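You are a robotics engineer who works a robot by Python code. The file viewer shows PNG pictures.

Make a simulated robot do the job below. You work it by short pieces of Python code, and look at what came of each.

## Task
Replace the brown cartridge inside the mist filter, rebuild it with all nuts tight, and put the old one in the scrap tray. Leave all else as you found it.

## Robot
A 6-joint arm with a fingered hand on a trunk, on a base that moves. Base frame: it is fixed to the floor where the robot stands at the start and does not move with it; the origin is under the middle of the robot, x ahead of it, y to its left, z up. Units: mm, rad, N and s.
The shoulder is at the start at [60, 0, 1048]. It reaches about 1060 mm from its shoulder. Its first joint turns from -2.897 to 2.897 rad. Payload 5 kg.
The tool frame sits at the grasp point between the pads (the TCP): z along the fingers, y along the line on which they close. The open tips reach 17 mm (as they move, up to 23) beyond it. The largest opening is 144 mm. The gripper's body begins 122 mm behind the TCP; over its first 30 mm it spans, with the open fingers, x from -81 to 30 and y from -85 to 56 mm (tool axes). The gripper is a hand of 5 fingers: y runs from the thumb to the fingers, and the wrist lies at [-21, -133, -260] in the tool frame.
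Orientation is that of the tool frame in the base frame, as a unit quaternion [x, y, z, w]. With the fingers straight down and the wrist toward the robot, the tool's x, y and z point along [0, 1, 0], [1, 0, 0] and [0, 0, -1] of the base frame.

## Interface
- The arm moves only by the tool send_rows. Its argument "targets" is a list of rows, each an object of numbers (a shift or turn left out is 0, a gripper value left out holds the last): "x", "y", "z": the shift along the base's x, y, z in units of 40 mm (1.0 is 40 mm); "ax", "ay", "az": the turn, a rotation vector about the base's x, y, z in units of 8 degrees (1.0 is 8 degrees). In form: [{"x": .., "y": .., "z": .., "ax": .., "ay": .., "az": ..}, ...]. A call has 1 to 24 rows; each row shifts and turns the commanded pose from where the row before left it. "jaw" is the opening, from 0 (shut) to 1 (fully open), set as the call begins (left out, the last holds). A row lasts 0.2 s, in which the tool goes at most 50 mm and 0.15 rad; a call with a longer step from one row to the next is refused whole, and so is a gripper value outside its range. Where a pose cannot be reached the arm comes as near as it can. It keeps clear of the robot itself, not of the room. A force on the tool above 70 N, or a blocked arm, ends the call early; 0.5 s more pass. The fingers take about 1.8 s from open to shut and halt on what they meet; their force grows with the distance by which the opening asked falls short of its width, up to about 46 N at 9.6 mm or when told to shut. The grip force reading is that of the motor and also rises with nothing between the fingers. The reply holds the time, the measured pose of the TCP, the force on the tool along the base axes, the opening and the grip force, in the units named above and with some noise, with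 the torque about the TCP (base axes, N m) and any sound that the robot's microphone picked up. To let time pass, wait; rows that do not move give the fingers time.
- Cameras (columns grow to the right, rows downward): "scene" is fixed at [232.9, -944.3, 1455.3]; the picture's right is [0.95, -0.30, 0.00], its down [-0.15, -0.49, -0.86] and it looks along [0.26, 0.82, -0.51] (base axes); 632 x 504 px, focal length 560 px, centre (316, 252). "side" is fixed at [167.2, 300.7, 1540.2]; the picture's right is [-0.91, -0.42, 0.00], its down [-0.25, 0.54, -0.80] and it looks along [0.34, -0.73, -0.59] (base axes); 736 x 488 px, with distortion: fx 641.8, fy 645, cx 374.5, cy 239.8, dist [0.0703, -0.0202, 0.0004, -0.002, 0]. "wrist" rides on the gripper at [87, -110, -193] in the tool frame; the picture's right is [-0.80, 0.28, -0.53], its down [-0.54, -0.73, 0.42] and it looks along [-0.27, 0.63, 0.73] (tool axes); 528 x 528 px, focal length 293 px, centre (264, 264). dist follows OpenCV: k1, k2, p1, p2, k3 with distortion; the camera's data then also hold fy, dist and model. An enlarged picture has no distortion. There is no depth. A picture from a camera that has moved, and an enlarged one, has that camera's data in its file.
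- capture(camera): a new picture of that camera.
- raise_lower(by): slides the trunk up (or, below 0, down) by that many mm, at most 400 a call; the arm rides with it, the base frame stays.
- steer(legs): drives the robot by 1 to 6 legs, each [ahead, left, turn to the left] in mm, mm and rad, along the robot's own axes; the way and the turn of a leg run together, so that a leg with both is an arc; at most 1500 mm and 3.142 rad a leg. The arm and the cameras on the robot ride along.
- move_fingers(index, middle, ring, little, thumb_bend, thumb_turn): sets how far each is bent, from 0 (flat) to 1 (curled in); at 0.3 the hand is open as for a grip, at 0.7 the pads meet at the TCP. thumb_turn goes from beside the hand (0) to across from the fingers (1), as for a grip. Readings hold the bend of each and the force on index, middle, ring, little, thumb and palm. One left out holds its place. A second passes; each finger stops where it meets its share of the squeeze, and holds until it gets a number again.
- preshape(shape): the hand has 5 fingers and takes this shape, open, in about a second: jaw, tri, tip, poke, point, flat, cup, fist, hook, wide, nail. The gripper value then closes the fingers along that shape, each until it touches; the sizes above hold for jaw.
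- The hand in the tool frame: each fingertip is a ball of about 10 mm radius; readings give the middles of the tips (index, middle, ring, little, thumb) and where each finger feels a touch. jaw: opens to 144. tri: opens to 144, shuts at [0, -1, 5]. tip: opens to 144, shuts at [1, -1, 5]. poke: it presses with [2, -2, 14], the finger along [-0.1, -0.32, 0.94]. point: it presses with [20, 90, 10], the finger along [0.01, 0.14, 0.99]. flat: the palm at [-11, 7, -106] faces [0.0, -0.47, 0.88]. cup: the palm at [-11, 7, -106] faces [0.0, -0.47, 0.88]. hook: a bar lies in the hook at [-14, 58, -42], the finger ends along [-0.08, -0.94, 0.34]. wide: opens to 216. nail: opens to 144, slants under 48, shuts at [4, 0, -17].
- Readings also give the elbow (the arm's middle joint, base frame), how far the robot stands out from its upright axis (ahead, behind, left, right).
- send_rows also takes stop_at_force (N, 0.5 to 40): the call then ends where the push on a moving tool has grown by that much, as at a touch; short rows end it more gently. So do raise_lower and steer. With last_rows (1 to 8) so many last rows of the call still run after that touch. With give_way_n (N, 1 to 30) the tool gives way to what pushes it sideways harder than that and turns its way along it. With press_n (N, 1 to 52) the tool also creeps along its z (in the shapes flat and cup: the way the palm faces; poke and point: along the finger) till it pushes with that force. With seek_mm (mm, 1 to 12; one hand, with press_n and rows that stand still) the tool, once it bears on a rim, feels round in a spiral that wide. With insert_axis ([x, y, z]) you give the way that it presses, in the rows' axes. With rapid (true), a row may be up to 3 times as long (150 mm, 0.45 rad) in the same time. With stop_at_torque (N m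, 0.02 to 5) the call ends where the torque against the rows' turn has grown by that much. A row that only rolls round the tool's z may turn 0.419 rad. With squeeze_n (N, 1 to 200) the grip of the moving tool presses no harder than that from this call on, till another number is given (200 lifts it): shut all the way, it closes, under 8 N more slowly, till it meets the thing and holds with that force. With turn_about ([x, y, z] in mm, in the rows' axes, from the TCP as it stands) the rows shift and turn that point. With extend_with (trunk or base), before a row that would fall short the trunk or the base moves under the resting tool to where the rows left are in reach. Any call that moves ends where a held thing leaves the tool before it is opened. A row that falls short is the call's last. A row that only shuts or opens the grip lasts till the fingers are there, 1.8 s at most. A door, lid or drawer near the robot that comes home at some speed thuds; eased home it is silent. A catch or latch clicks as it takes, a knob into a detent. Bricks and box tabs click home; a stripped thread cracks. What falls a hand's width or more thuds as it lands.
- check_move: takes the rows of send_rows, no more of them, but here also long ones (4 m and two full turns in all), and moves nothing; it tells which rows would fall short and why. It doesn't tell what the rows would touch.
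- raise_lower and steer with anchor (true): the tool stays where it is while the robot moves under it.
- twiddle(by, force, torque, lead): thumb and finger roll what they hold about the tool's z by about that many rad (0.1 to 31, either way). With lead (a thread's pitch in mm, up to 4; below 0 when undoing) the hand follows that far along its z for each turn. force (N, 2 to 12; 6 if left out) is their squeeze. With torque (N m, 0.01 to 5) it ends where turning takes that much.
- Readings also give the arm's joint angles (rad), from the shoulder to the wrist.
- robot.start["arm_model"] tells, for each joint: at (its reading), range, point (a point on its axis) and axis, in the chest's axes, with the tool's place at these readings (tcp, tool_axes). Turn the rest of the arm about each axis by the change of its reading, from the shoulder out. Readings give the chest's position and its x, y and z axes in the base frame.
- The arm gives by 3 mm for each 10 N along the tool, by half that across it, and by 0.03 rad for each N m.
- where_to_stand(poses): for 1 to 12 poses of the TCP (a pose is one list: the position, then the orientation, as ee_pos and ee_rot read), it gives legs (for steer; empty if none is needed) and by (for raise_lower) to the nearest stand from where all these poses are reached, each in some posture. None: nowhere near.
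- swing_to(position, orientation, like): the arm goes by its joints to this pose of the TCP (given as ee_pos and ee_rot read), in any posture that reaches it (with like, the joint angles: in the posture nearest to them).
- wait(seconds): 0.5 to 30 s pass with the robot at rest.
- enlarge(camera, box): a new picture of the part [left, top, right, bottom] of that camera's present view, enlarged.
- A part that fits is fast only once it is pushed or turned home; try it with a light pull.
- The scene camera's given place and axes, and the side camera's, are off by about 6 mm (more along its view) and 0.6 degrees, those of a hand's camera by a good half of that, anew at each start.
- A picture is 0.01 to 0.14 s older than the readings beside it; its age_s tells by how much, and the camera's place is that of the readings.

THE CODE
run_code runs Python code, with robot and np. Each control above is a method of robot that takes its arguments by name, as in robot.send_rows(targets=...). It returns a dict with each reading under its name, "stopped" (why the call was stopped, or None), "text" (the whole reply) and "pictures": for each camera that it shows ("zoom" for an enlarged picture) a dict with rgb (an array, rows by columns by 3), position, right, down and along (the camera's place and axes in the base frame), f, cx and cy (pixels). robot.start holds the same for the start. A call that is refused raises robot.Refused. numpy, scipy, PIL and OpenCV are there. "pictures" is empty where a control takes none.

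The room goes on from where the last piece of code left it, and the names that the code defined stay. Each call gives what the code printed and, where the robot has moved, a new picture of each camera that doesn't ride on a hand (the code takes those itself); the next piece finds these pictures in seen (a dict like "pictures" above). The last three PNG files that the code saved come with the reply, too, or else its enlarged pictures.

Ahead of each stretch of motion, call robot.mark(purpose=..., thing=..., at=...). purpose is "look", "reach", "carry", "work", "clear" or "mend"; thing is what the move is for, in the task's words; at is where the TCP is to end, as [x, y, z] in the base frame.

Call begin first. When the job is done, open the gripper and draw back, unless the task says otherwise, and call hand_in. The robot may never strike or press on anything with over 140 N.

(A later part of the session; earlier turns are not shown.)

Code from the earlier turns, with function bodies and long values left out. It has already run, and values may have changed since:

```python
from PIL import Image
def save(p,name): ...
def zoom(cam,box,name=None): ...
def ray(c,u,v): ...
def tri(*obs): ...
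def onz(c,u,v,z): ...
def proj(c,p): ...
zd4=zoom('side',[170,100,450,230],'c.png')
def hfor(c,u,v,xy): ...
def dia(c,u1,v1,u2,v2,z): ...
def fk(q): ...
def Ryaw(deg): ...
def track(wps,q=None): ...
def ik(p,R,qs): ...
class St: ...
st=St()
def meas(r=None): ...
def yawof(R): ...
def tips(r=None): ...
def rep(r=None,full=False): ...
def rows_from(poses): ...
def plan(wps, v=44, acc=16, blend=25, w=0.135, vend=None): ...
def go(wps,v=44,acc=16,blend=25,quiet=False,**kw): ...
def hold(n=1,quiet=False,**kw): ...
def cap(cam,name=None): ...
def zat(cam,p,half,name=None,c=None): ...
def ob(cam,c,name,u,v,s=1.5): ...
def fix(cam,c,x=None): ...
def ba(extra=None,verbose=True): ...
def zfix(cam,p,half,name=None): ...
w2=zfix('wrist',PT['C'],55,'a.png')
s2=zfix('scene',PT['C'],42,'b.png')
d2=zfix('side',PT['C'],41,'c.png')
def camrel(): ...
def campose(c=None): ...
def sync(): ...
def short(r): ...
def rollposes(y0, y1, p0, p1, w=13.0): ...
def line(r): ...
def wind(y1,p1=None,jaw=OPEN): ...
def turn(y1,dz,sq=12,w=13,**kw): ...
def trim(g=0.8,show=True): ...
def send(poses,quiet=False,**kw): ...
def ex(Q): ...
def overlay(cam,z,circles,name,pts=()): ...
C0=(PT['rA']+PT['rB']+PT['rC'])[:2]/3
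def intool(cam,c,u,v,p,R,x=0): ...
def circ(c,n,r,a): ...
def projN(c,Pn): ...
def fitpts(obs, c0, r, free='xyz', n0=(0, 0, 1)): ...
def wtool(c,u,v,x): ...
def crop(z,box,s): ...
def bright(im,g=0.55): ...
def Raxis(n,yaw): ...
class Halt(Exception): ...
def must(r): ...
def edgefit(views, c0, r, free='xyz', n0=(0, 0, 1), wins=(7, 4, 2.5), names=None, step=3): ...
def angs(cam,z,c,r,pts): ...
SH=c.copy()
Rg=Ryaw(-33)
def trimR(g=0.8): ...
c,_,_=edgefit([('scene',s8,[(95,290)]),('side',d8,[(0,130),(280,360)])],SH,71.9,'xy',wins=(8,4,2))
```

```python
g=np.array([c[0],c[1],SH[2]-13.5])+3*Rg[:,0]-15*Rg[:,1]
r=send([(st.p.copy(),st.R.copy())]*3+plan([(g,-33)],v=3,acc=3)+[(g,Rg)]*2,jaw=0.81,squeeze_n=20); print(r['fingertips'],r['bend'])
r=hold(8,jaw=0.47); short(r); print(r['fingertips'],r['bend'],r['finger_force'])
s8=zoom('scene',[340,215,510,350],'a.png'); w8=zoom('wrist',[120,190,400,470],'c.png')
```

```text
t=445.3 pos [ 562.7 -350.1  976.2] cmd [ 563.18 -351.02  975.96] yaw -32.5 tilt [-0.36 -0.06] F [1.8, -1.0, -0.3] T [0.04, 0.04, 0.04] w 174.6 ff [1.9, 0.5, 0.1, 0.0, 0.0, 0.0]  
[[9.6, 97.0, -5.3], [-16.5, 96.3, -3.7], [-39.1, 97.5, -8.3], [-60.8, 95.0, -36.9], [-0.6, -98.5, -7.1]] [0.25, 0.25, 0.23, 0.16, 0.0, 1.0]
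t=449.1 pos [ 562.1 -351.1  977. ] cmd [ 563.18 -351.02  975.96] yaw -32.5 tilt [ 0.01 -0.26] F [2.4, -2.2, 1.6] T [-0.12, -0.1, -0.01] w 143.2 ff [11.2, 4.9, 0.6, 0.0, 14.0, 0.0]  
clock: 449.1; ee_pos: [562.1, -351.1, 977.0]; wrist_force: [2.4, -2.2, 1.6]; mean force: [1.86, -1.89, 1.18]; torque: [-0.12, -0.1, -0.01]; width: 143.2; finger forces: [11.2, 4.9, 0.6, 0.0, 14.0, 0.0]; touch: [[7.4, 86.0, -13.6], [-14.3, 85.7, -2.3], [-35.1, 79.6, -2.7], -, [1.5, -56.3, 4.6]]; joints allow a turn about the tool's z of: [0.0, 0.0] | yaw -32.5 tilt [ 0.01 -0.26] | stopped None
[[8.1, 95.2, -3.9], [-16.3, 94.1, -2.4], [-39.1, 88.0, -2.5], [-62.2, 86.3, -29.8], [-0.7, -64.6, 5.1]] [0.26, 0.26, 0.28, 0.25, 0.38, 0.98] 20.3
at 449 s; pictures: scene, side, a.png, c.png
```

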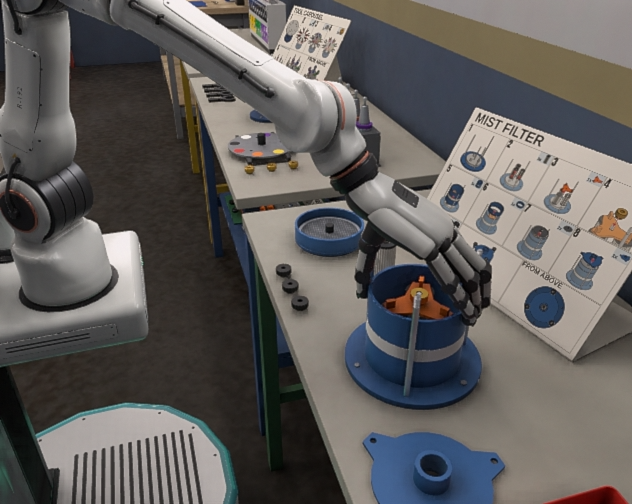

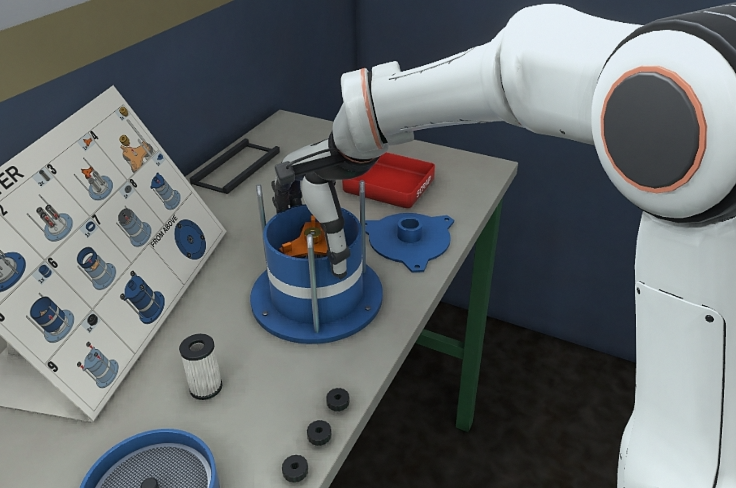

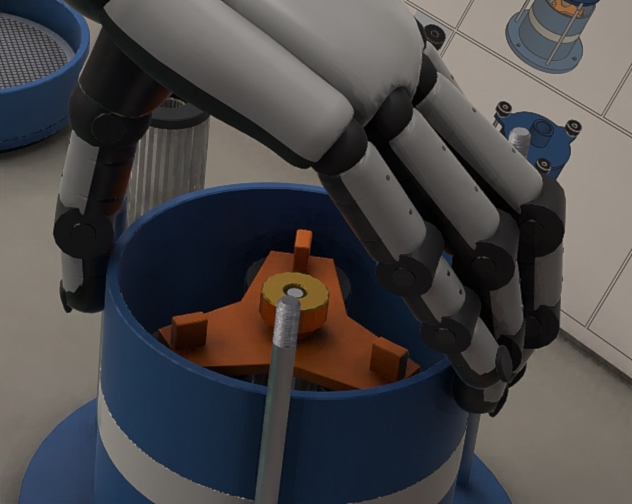

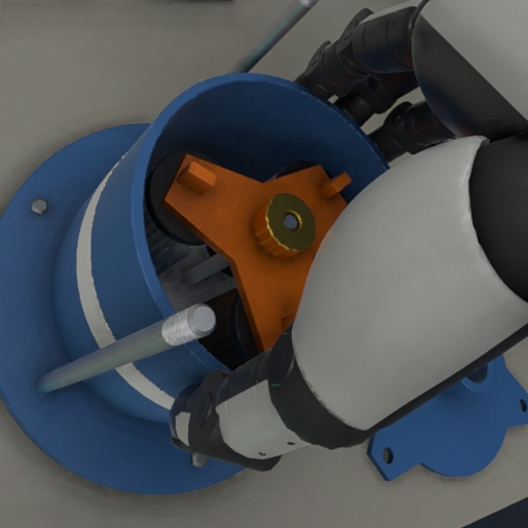

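```python
SHELL=dict(grip=st.p.copy())
robot.mark(purpose='carry',thing='shell of the mist filter',at=[690,-550,966])
r=must(go([(st.p+[0,0,7],None)],v=2.5,acc=2,jaw=0.44,stop_at_force=20)); short(r); print(r['fingertips'])
def shellfit(z0,names=None,c0=None):
    c0=SH if c0 is None else c0
    p=np.array([c0[0],c0[1],z0]); s=zfix('scene',p,58); d=zfix('side',p,50)
    return edgefit([('scene',s,[(170,300)]),('side',d,[(10,130)])],p,71.9,'xyz',wins=(8,4,2),names=names)[0]
c1=shellfit(SH[2]+5)
st.r=robot.wait(seconds=2.5); short(st.r); print(st.r['fingertips'])
c2=shellfit(c1[2],['a.png','b.png'],c1)
```

```text
t=450.3 pos [ 562.3 -349.5  979.9] cmd [ 563.18 -351.02  982.96] yaw -32.6 tilt [-0.26 -0.01] F [2.0, -1.7, -6.2] T [-0.02, -0.02, 0.0] w 143.1 ff [11.2, 4.8, 0.4, 0.0, 14.2, 0.1]  
clock: 450.3; ee_pos: [562.3, -349.5, 979.9]; wrist_force: [2.0, -1.7, -6.2]; torque: [-0.02, -0.02, 0.0]; width: 143.1; finger forces: [11.2, 4.8, 0.4, 0.0, 14.2, 0.1]; touch: [[8.5, 85.9, -12.6], [-14.4, 85.6, -0.3], [-34.5, 80.3, -2.8], -, [0.5, -56.0, 3.9]]; joints allow a turn about the tool's z of: [0.0, 0.0] | yaw -32.6 tilt [-0.26 -0.01] | stopped None
[[7.9, 93.9, -4.3], [-16.3, 94.1, -2.4], [-39.1, 86.4, -3.4], [-62.2, 86.3, -29.8], [-0.7, -64.6, 5.1]]
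fit [ 573.01 -360.26  994.25] tilt deg [0. 0.] r 71.90 rms 0.74 [28, 20]
clock: 452.8; ee_pos: [561.9, -351.0, 980.6]; wrist_force: [-0.5, -0.7, -5.1]; mean force: [0.36, -0.45, -6.39]; torque: [0.02, 0.06, -0.01]; width: 144.6; finger forces: [11.0, 4.6, 0.2, 0.1, 15.7, 0.0]; touch: [[8.8, 85.8, -12.3], [-14.7, 85.5, -0.6], -, -, [0.7, -55.7, 3.4]] | yaw -32.6 tilt [-0.26 -0.01] | stopped None
[[8.9, 93.8, -2.7], [-14.6, 93.3, -0.9], [-39.1, 86.4, -3.4], [-62.2, 86.3, -29.8], [0.3, -63.8, 4.8]]
fit [ 571.75 -360.52  995.6 ] tilt deg [0. 0.] r 71.90 rms 0.84 [29, 22]
at 453 s; pictures: scene, side, a.png, b.png
```

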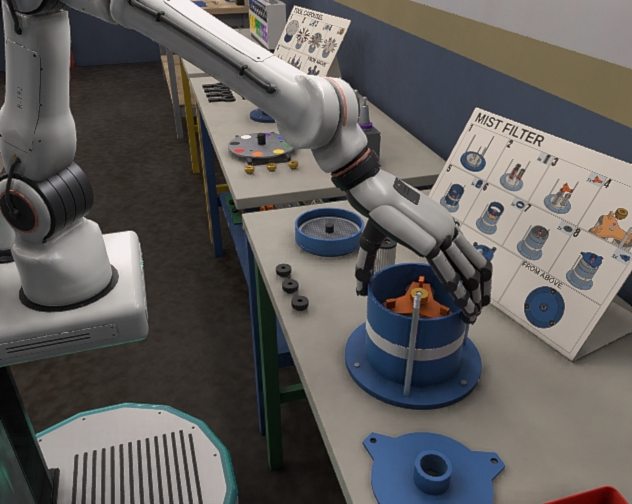

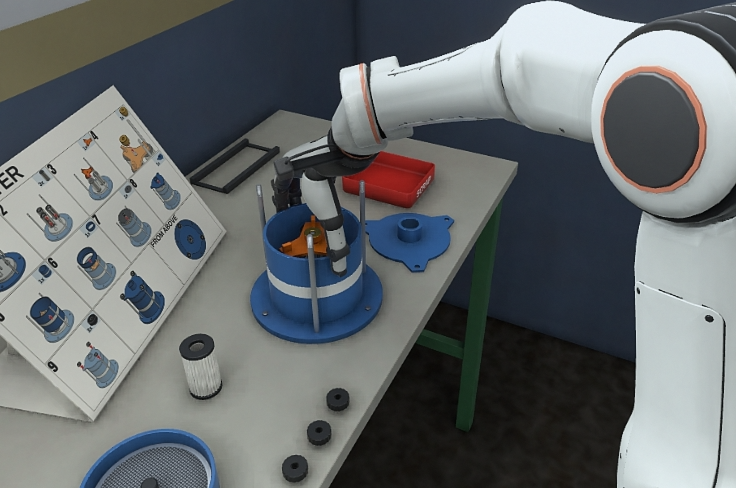

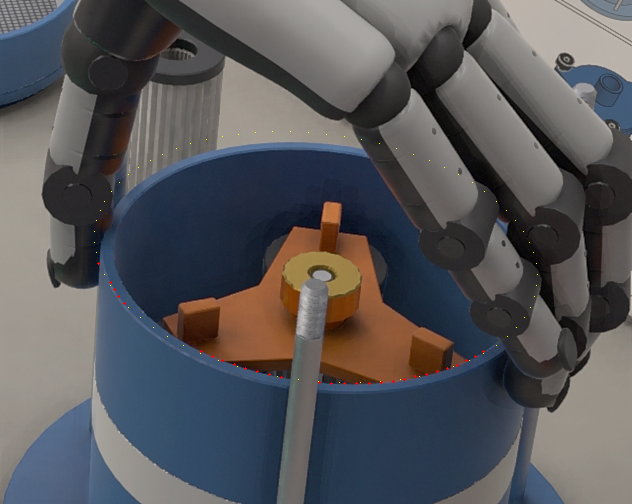

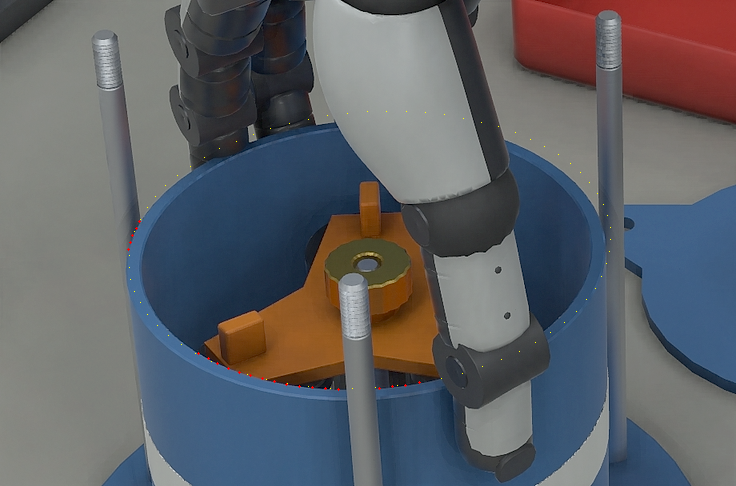

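```python
p=st.p.copy()
r=must(go([((p[0]+0.8,p[1]-0.6,1166),None)],v=18,acc=5,squeeze_n=24)); short(r); print(r['fingertips'])
s8=zoom('scene',[320,120,540,400],'a.png'); d8=zoom('side',[210,60,430,345],'b.png'); w8=zoom('wrist',[100,170,400,470],'c.png')
```

```text
t=455.9 pos [ 563.3 -350.5 1165.5] cmd [ 563.98 -351.62 1166.  ] yaw -32.6 tilt [-0.41  0.04] F [-0.1, 0.8, -6.1] T [0.05, 0.09, -0.02] w 144.1 ff [12.7, 5.7, 1.6, 0.0, 20.1, 0.0]  
clock: 455.9; ee_pos: [563.3, -350.5, 1165.5]; wrist_force: [-0.1, 0.8, -6.1]; torque: [0.05, 0.09, -0.02]; width: 144.1; finger forces: [12.7, 5.7, 1.6, 0.0, 20.1, 0.0]; touch: [[7.3, 85.7, -12.1], [-13.5, 85.5, -2.3], [-34.8, 80.3, -1.9], -, [1.5, -56.0, 4.2]]; joints allow a turn about the tool's z of: [1.92, -1.571] | yaw -32.6 tilt [-0.41  0.04] | stopped None
[[7.9, 94.7, -3.8], [-16.3, 93.7, -2.5], [-39.1, 86.4, -3.4], [-62.2, 86.3, -29.8], [-0.3, -63.4, 6.0]]
at 456 s; pictures: scene, side, a.png, b.png, c.png
```

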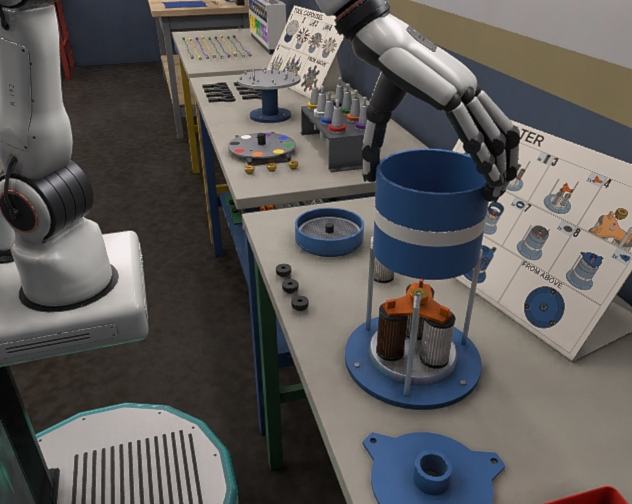

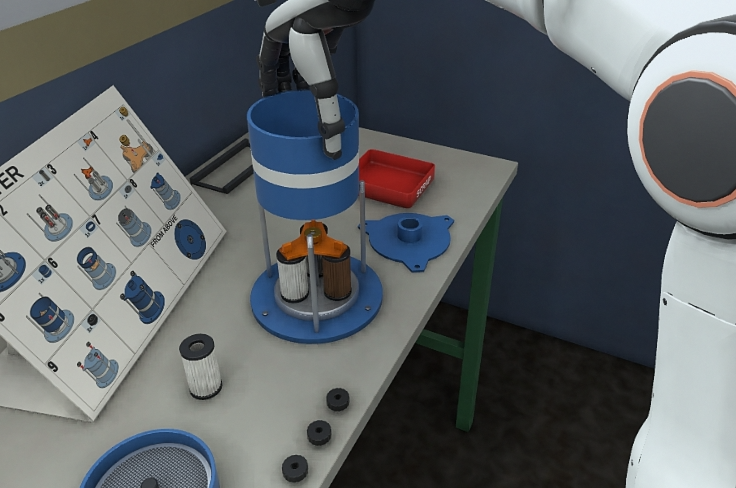

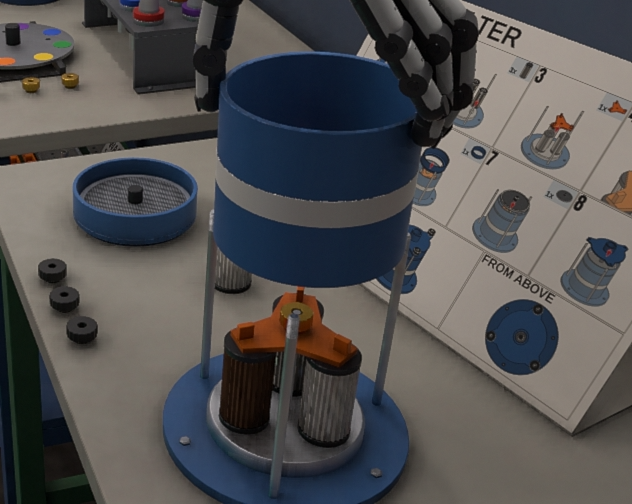

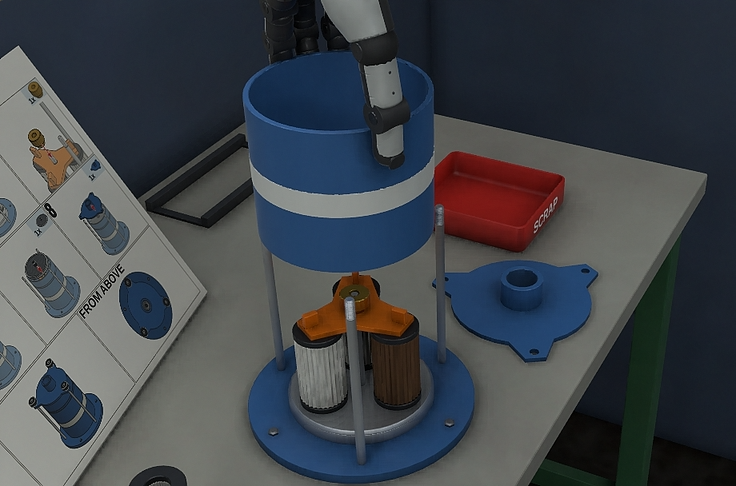

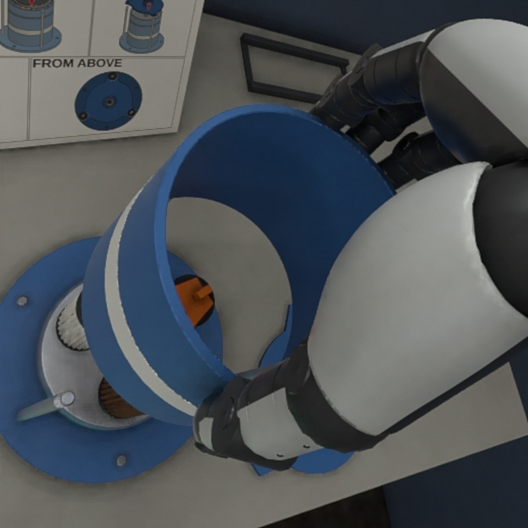

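```python
s8=zfix('scene',[574,-362,1115],78); d8=zfix('side',[574,-362,1115],72)
cb,nb,_=edgefit([('scene',s8,[(175,310)]),('side',d8,[(45,195)])],(574,-362,1059),71.9,'xyz',wins=(12,6,3),names=['a.png','b.png'])
ct,nt,_=edgefit([('scene',s8,[(20,150)]),('side',d8,[(340,360),(0,30),(205,255)])],(574,-362,1178),71.9,'xyz',wins=(10,5,3),names=['c.png'])
p=st.p.copy(); dirv=np.array([117,-194,0.]); dirv/=np.linalg.norm(dirv)
SHELL['off']=p[:2]-cb[:2]
wps=[(p+100*dirv,None),(p+215*dirv+[0,0,-135],None),(p+226*dirv+[0,0,-186],None)]
ps=plan(wps,v=26,acc=6,blend=[25,25]); print(len(ps),ps[-1][0]); print(robot.check_move(targets=rows_from(ps))['text'])
D=fix('side',zd4); print([onz(D,*uv,894).round() for uv in [(632,322),(696,240),(526,200),(450,270)]])
```

```text
fit [ 575.93 -361.94 1056.61] tilt deg [0. 0.] r 71.90 rms 0.45 [46, 48]
fit [ 577.46 -364.66 1174.34] tilt deg [0. 0.] r 71.90 rms 0.67 [36, 33]
17 [ 680.7  -545.15  980.  ]
every row is in reach
fingertips at the last pose, as now bent (base frame): [[764.0, -589.0, 984.0], [751.0, -609.0, 982.0], [732.0, -625.0, 983.0], [719.0, -643.0, 1010.0], [627.0, -511.0, 974.0]]
[array([ 533., -651.,  894.]), array([ 532., -780.,  894.]), array([ 677., -784.,  894.]), array([ 683., -663.,  894.])]
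at 456 s; pictures: scene, side, a.png, b.png, c.png
```

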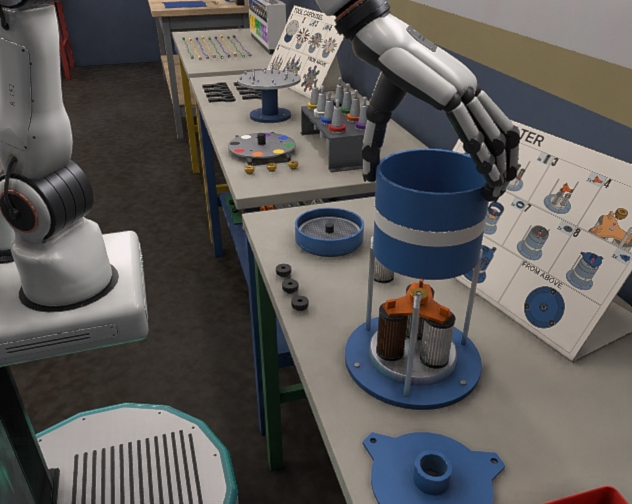

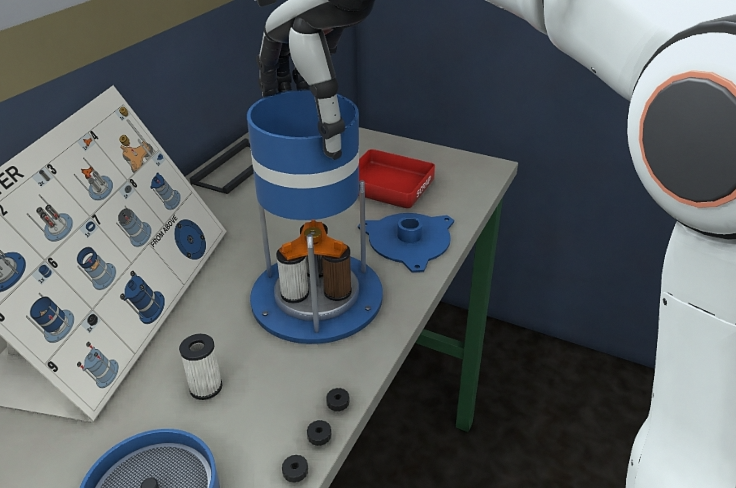

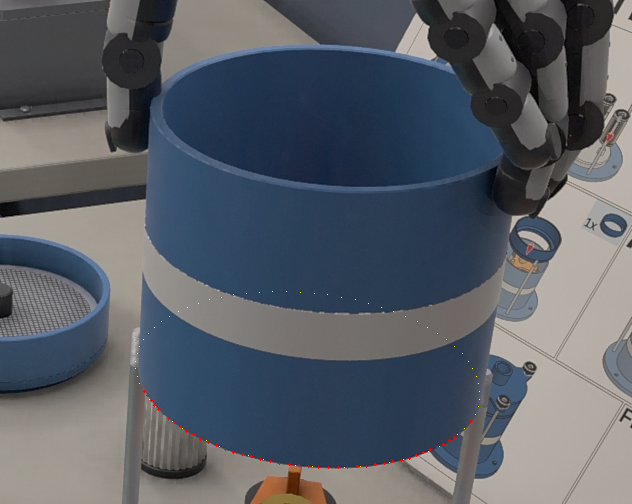

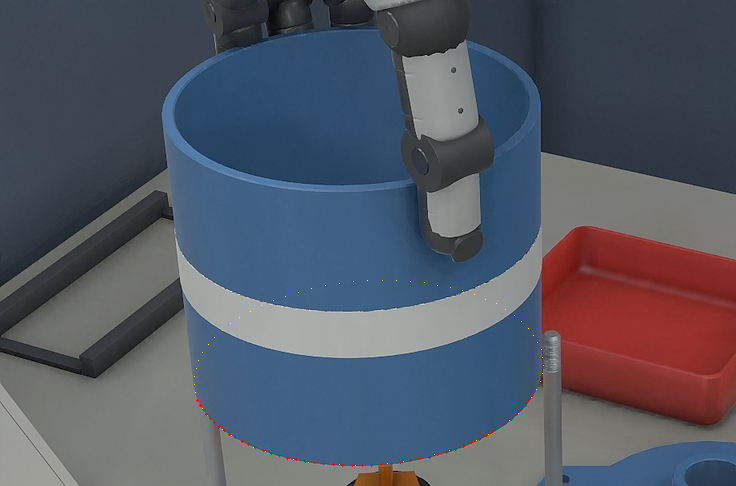

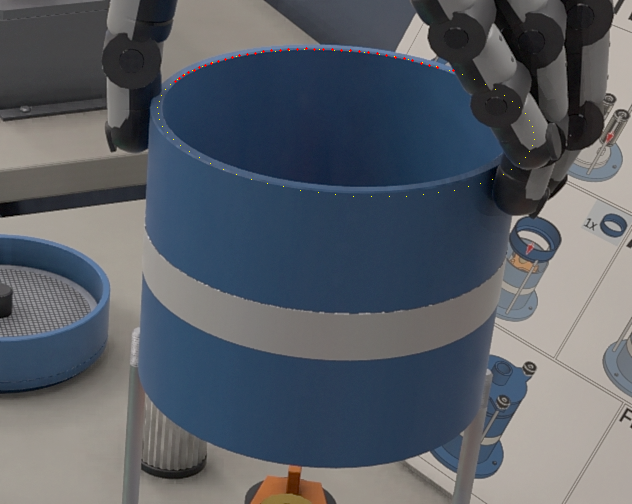

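```python
wps=[(p+100*dirv,None),(p+215*dirv+[0,0,-135],None),(p+226*dirv+[0,0,-182],None)]
r=must(go(wps,v=26,acc=6,blend=[25,25])); short(r)
r=go([(st.p-[0,0,22],None)],v=3,acc=3,stop_at_force=6); short(r)
SHELL['put']=st.p.copy()
s8=zoom('scene',[470,360,632,504],'a.png'); d8=zoom('side',[240,130,400,240],'b.png'); w8=zoom('wrist',[100,170,400,470],'c.png')
```

```text
t=460.4 pos [ 679.1 -543.8  984.2] cmd [ 680.7  -545.15  984.  ] yaw -32.6 tilt [-0.47  0.14] F [0.2, 0.3, -6.6] T [0.07, 0.07, -0.01] w 143.3 ff [11.8, 5.4, 1.7, 0.0, 19.1, 0.1]  
clock: 460.4; ee_pos: [679.1, -543.8, 984.2]; wrist_force: [0.2, 0.3, -6.6]; torque: [0.07, 0.07, -0.01]; width: 143.3; finger forces: [11.8, 5.4, 1.7, 0.0, 19.1, 0.1]; touch: [[7.7, 86.2, -11.7], [-13.5, 86.2, -1.3], [-35.4, 78.6, -2.7], -, [1.0, -54.7, 4.4]]; joints allow a turn about the tool's z of: [1.047, -0.524] | yaw -32.6 tilt [-0.47  0.14] | stopped None
t=462.5 pos [ 680.1 -544.1  968.6] cmd [ 680.7  -545.15  968.6 ] yaw -32.6 tilt [-0.68  0.28] F [0.6, 1.0, -3.2] T [0.11, 0.23, -0.04] w 143.8 ff [12.0, 5.9, 1.1, 0.0, 18.7, 0.0] STOP: stopped in row 8: the force on the tool changed by as much as was asked; the commanded pose now lies on the row's line, as far along as the tool got
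clock: 462.5; ee_pos: [680.1, -544.1, 968.6]; wrist_force: [0.6, 1.0, -3.2]; torque: [0.11, 0.23, -0.04]; width: 143.8; finger forces: [12.0, 5.9, 1.1, 0.0, 18.7, 0.0]; touch: [[8.5, 87.0, -12.1], [-14.2, 87.4, -1.6], [-33.8, 79.9, -2.0], -, [0.8, -54.4, 4.4]]; joints allow a turn about the tool's z of: [1.047, -0.524]; stopped in row 8: the force on the tool changed by as much as was asked; the commanded pose now lies on the row's line, as far along as the tool got | yaw -32.6 tilt [-0.68  0.28] | stopped stopped in row 8: the force on the tool changed by as much as was asked; the commanded pose now lies on the row's line, as far along as the tool got
at 462 s; pictures: scene, side, a.png, b.png, c.png
```

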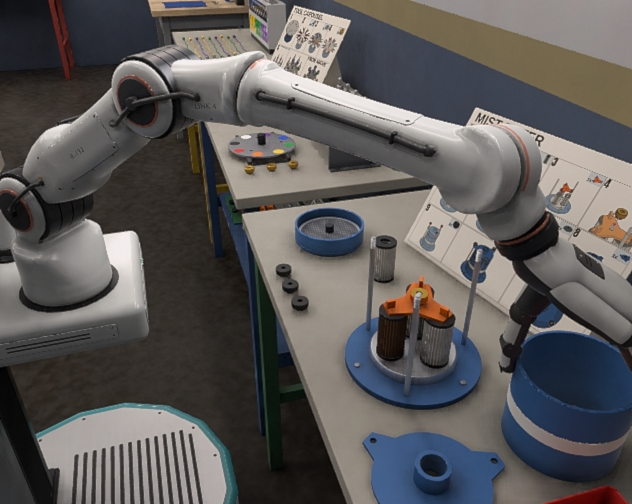

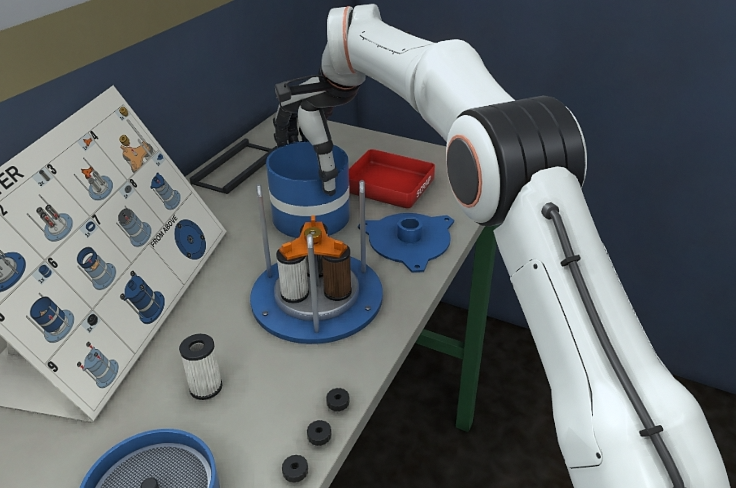

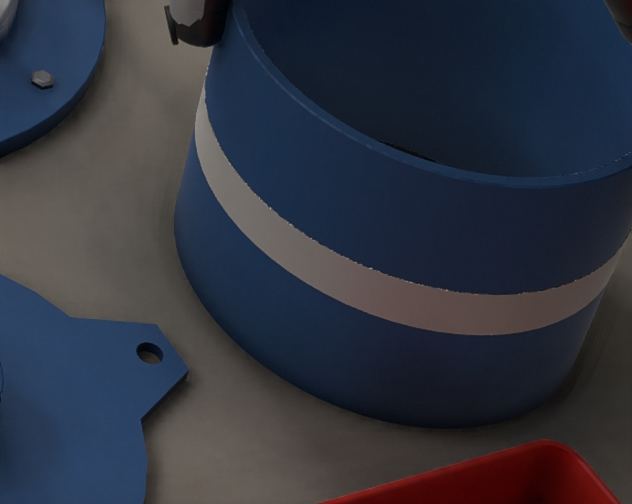

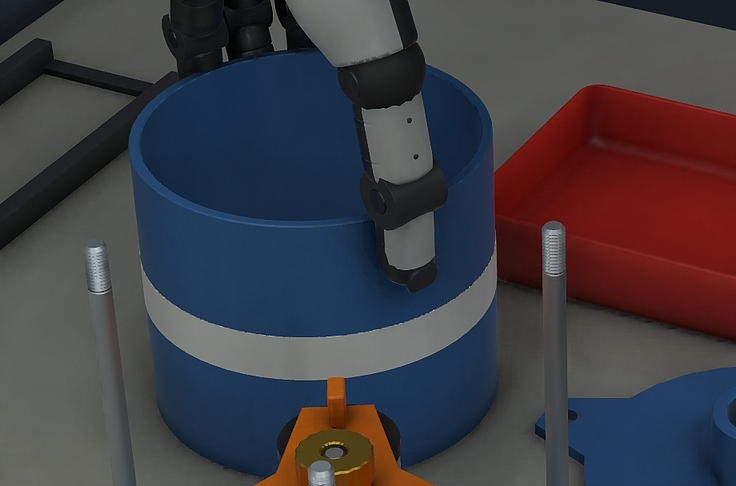

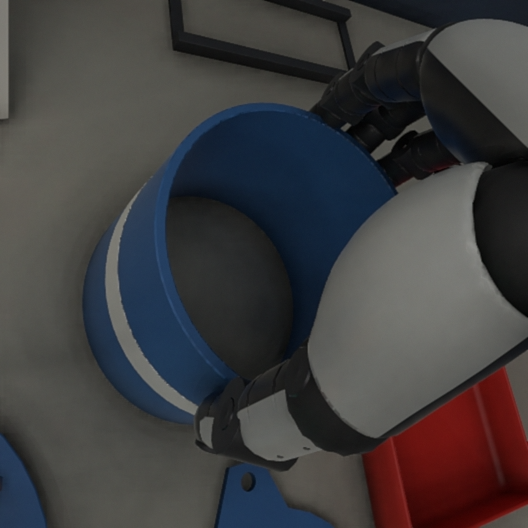

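```python
s11=zoom('scene',[362,275,467,359],'a.png'); d11=zoom('side',[252,208,376,290],'b.png'); d12=zoom('side',[245,250,385,345],'c.png'); s12=zoom('scene',[345,305,485,415],'d.png')
```

```text
at 462 s; pictures: b.png, c.png, d.png
```

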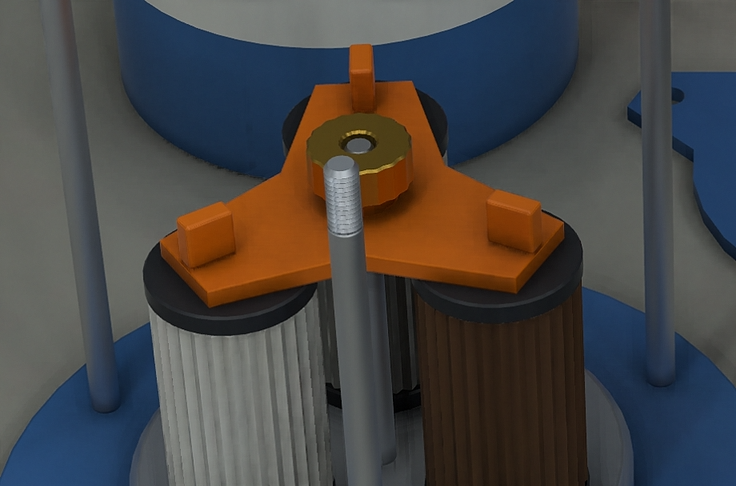

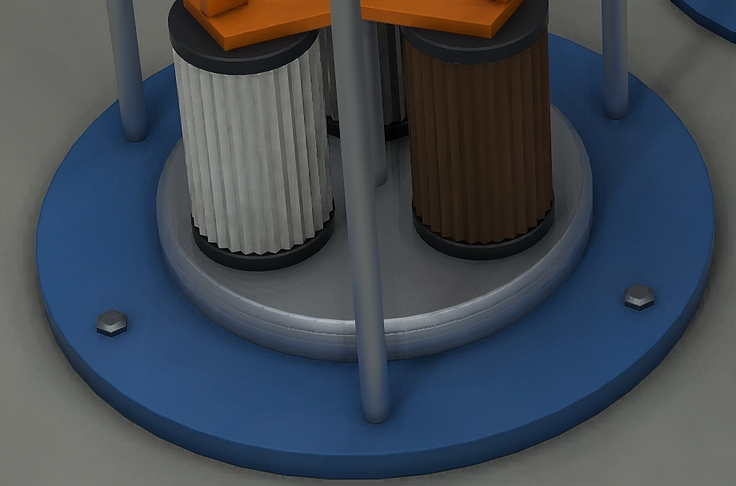

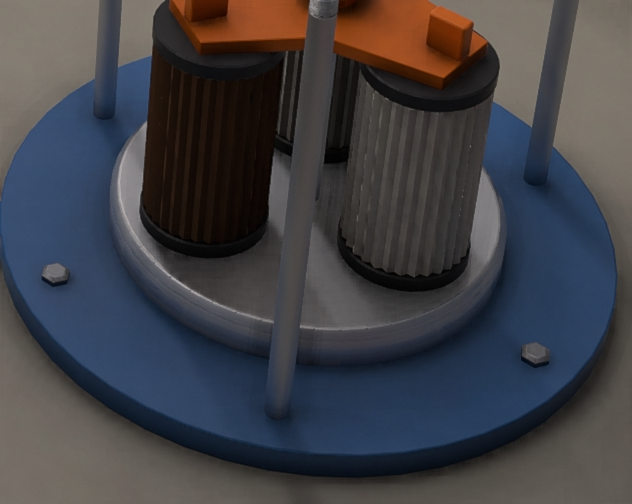

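View /workdir/runs/start0/a.png

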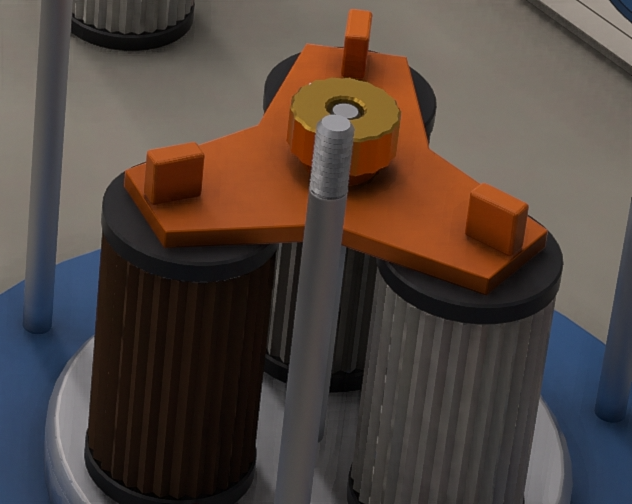

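```python
S=fix('scene',s11);D=fix('side',d11);SP={}
for n,a,b in [('brass',(345,105),(359,140)),('stud',(345,111),(359,146)),('W1',(124,173),(517,278)),('W2',(166,233),(564,222)),('N1',(305,44),(209,292)),('N2',(406,56),(160,241)),('S1',(487,275),(414,81)),('S2',(546,229),(315,84)),('tW',(175,150),(514,200)),('tN',(359,16),(204,214)),('tS',(498,196),(361,52))]:
    p_,e=tri((S,*a),(D,*b)); SP[n]=p_; d=p_[:2]-C0; print(n,p_,'r %.1f ang %.1f'%(np.linalg.norm(d),np.degrees(np.arctan2(d[1],d[0]))),'%.2f'%e[0])
print('brass dia',dia(S,290,107,401,112,SP['brass'][2]),dia(D,307,143,412,141,SP['brass'][2]))
print('knurl bottom',hfor(D,375,206,C0+15*np.array([-0.72,0.7])), hfor(D,375,171,C0+15*np.array([-0.72,0.7])))
print('plate bottom',hfor(D,517,292,SP['W1'][:2]),hfor(S,166,245,SP['W2'][:2]))
print('tab W ends',onz(S,147,150,SP['tW'][2]),onz(S,152,158,SP['tW'][2]),onz(S,203,151,SP['tW'][2]),onz(S,196,143,SP['tW'][2]))
cW,_,rW=edgefit([('scene',s12,[(150,290)]),('side',d12,[(70,210)])],(535,-362,881),21,'xyzr',wins=(10,5,3),step=8,names=['a.png','b.png'])
cP,_,rP=edgefit([('scene',s12,[(185,300)]),('side',d12,[(60,180)])],(C0[0],C0[1],871),67,'xyzr',wins=(8,5,3),step=4,names=['c.png'])
```

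```text
brass [ 574.69 -362.32  986.67] r 0.2 ang 13.2 0.02
stud [ 574.85 -362.31  984.84] r 0.3 ang 8.5 0.06
W1 [ 524.53 -349.14  968.53] r 51.7 ang 165.2 0.16
W2 [ 524.33 -374.13  968.69] r 51.6 ang -166.8 0.05
N1 [ 589.96 -312.96  968.98] r 51.7 ang 72.6 0.01
N2 [ 611.76 -325.75  969.04] r 52.2 ang 44.5 0.15
S1 [ 587.49 -412.22  969.61] r 51.5 ang -75.4 0.30
S2 [ 609.94 -400.29  969.38] r 51.9 ang -47.0 0.20
tW [ 531.23 -361.26  982.16] r 43.3 ang 178.5 0.10
tN [ 597.37 -324.45  982.99] r 44.2 ang 58.9 0.57
tS [ 595.41 -400.88  982.95] r 43.8 ang -61.5 0.46
brass dia 26.23093680578635 25.97018380766709
knurl bottom [ 564.71 -351.25  976.81] [ 564.18 -351.58  987.41]
plate bottom [ 524.77 -349.01  964.35] [ 524.51 -374.22  965.14]
tab W ends [ 525.03 -359.2   982.16] [ 524.87 -362.48  982.16] [ 537.5  -363.55  982.16] [ 537.25 -360.11  982.16]
fit [ 530.76 -363.86  877.01] tilt deg [0. 0.] r 16.02 rms 1.14 [10, 9]
fit [ 575.48 -362.59  867.53] tilt deg [0. 0.] r 63.49 rms 1.24 [23, 27]
at 462 s; pictures: a.png, b.png, c.png
```

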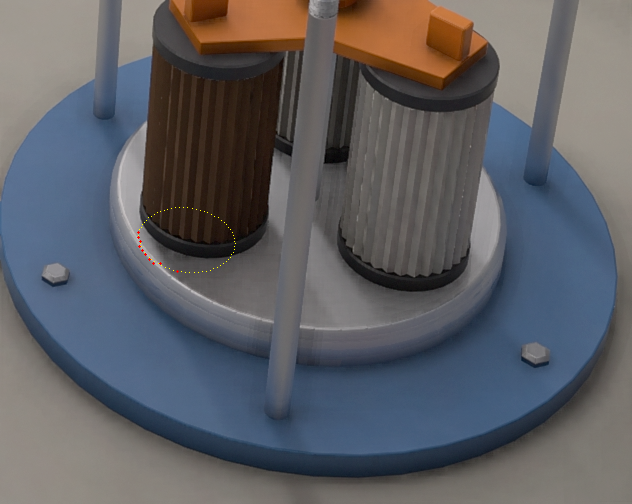

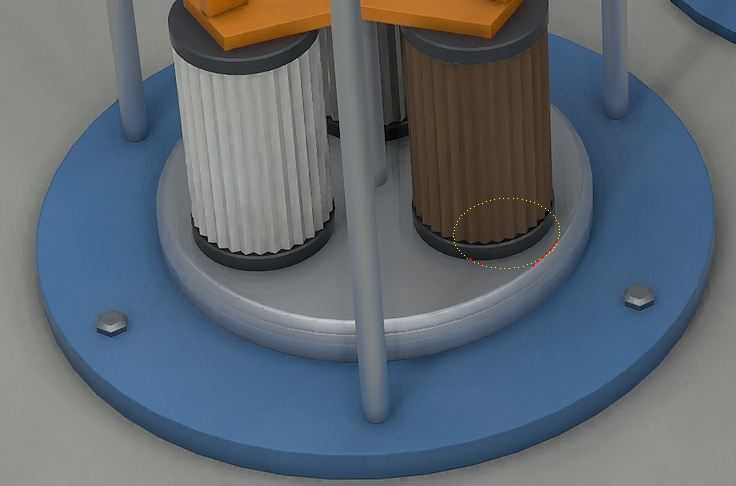

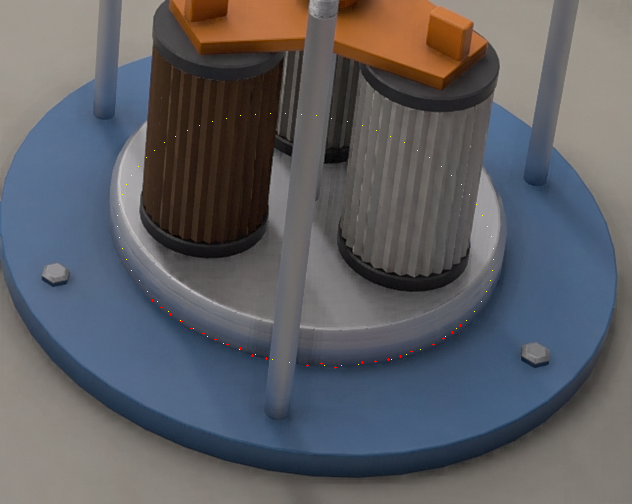

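```python
p=np.array([528,-435.5,1050.]);R=Ryaw(-31)
for nme,uv,xs in [('little DIP',(276,138),(-62,-68)),('little PIP',(417,206),(-62,-70)),('ring PIP',(503,217),(-47,-52)),('mid PIP',(575,180),(-25,)),('index DIP',(553,237),(-9,))]:
    print(nme,[intool('scene',s2,*uv,p,R,x).round() for x in xs])
print('d2 view')
for nme,uv,xs in [('index DIP',(222,133),(9,)),('index PIP',(188,0),(10,)),('mid DIP',(362,73),(-3,)),('thumb IP',(445,260),(11,)),('thumb MCP',(452,103),(14,))]:
    print(nme,[intool('side',d2,*uv,p,R,x).round() for x in xs])
im=Image.new('RGB',(1368,504)); im.paste(bright(Image.fromarray(s2['rgb'].astype(np.uint8))),(0,0)); im.paste(bright(Image.fromarray(d2['rgb'].astype(np.uint8))),(632,0)); im.save('a.png')
print(tri((fix('scene',s2),276,138),(fix('wrist',w2),440,178)))
```

```text
little DIP [array([-62.,  -7., -64.]), array([-68.,  -7., -68.])]
little PIP [array([-62.,  20., -54.]), array([-70.,  20., -59.])]
ring PIP [array([-47.,  36., -44.]), array([-52.,  36., -47.])]
mid PIP [array([-25.,  50., -40.])]
index DIP [array([ -9.,  48., -15.])]
d2 view
index DIP [array([ 9., 53., -9.])]
index PIP [array([ 10.,  66., -42.])]
mid DIP [array([ -3.,   6., -44.])]
thumb IP [array([ 11., -50., -23.])]
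thumb MCP [array([ 14., -58., -69.])]
(array([ 522.76, -441.64, 1085.08]), [8.698391610260105, 8.698391610260108])
at 462 s; pictures: a.png
```

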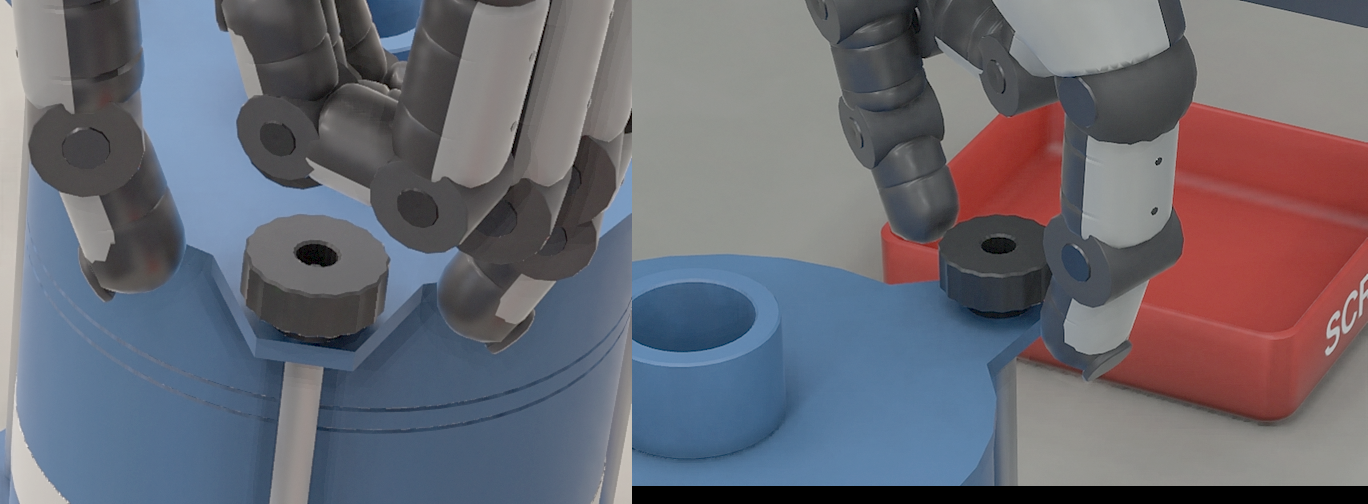

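```python
robot.mark(purpose='clear',thing='shell of the mist filter',at=[672,-532,1050])
r=hold(5,jaw=0.88); print(r['fingertips'])
p=st.p.copy()
must(go([(p+[0,0,45],None),(p+[-8,13,85],None)],v=22,acc=8,blend=20))
BR=np.array([574.7,-362.3,986.7])
robot.mark(purpose='reach',thing='brass nut on the spider',at=[575,-362,988])
st.r=robot.preshape(shape='tip')
must(go([((640,-470,1085),-50),((BR[0],BR[1],1085),-92),((BR[0],BR[1],1015),-97)],v=36,acc=12,blend=[30,20],jaw=0.23))
trim(0.7); trimR(0.7); print(st.r['fingertips'])
w8=zfix('wrist',BR,75,'a.png'); s8=zoom('scene',[350,235,490,345],'b.png'); d8=zoom('side',[240,175,390,275],'c.png'); print(proj(fix('wrist',w8),BR))
```

```text
t=465.6 pos [ 679.7 -544.5  968.6] cmd [ 680.7  -545.15  968.6 ] yaw -32.8 tilt [-0.16  0.05] F [-1.1, 0.5, 0.2] T [-0.01, -0.02, 0.0] w 190.7 ff [0.0, 0.0, 0.0, 0.0, 0.0, 0.1]  
[[8.7, 105.3, -11.7], [-16.1, 106.7, -10.4], [-39.2, 106.3, -16.0], [-62.0, 99.7, -42.7], [0.0, -106.9, -11.1]]
t=467.3 pos [ 673.5 -533.3 1054.7] cmd [ 672.7  -532.15 1053.6 ] yaw -32.8 tilt [-0.1  -0.05] F [-0.2, -0.1, 0.5] T [-0.01, 0.0, -0.02] w 190.7 ff [0.0, 0.0, 0.0, 0.0, 0.0, 0.1]  
t=471.1 pos [ 575.3 -361.  1014.9] cmd [ 574.7 -362.3 1015. ] yaw -96.7 tilt [0.25 0.33] F [-1.1, 0.9, 0.1] T [-0.04, 0.01, -0.04] w 32.2 ff [0.0, 0.2, 0.0, 0.0, 0.1, 0.0]  
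trim [ 0.37  0.06 -0.51]
trimR [ 0.32 -0.2   0.34]
[[0.1, 26.0, 5.3], [-12.2, -5.3, -67.4], [-35.4, -10.6, -78.2], [-52.5, -11.9, -87.4], [0.0, -28.2, 3.4]]
[264.69 265.03]
at 471 s; pictures: scene, side, a.png, b.png, c.png
```

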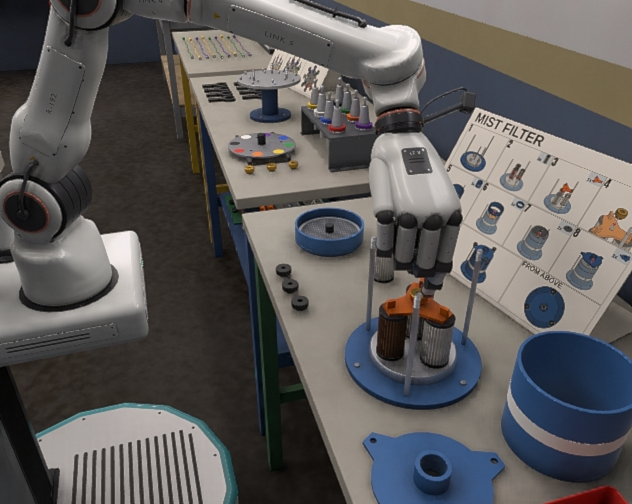

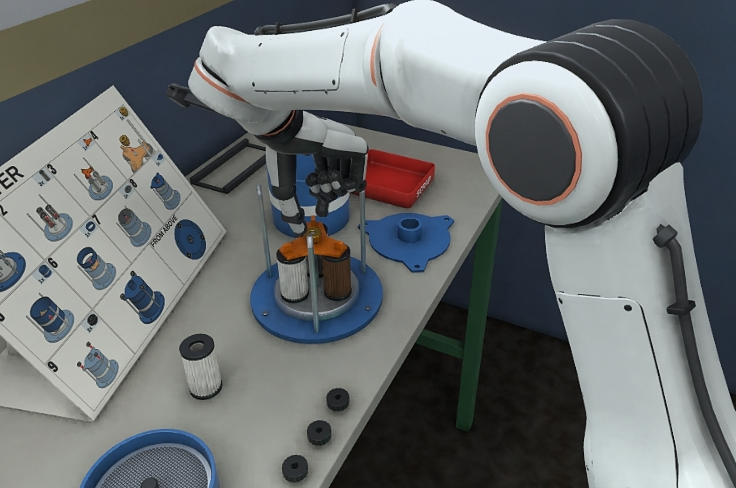

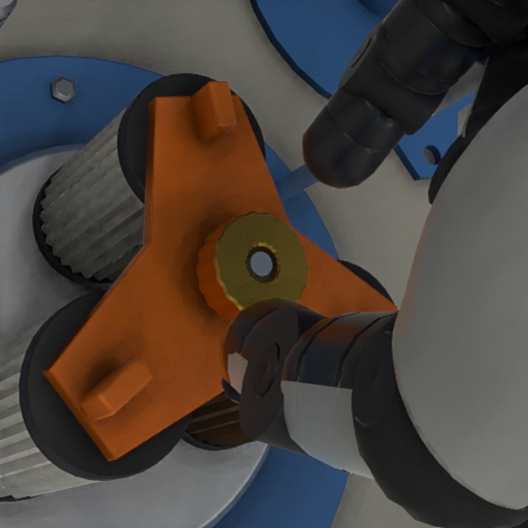

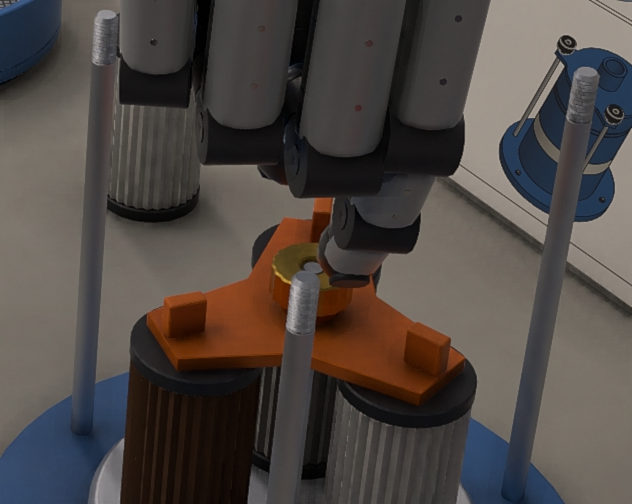

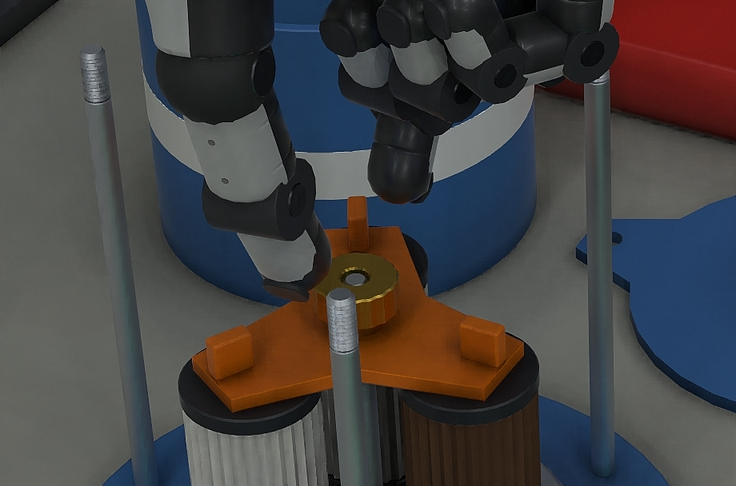

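```python
cN=np.array([BR[0],BR[1],987.7])
must(go([(cN+[0,0,9],-97)],v=10,acc=6,quiet=True))
must(go([(cN,-97)],v=4,acc=4,stop_at_force=4))
robot.mark(purpose='work',thing='brass nut on the spider',at=[575,-362,991])
r=turn(35,0.45,sq=18,w=11,stop_at_torque=0.25); short(r)
w8=zfix('wrist',BR,75,'a.png'); s8=zoom('scene',[362,275,467,359],'b.png'); d8=zoom('side',[252,208,376,290],'c.png')
```

```text
t=473.0 pos [ 574.4 -362.7  989.8] cmd [ 574.7 -362.3  987.7] yaw -97.2 tilt [-0.12 -0.11] F [-0.1, 0.3, -0.3] T [-0.01, -0.01, 0.01] w 32.2 ff [0.0, 0.0, 0.1, 0.1, 0.0, 0.0]  
  t=477.1 [ 575.6 -361.8  989.4] yaw 34.8 F [4.1, -4.0, 1.8] T [0.0, -0.04, -0.05] w 20.6 ff 16.8 15.0 
clock: 477.1; ee_pos: [575.6, -361.8, 989.4]; wrist_force: [4.1, -4.0, 1.8]; torque: [0.0, -0.04, -0.05]; width: 20.6; finger forces: [16.8, 0.0, 0.0, 0.0, 15.0, 0.0]; touch: [[0.6, 13.0, 5.5], -, -, -, [-1.0, -13.3, 4.3]]; joints allow a turn about the tool's z of: [1.047, -0.698] | yaw 34.8 tilt [ 0.36 -0.06] | stopped None
at 477 s; pictures: scene, side, a.png, b.png, c.png
```

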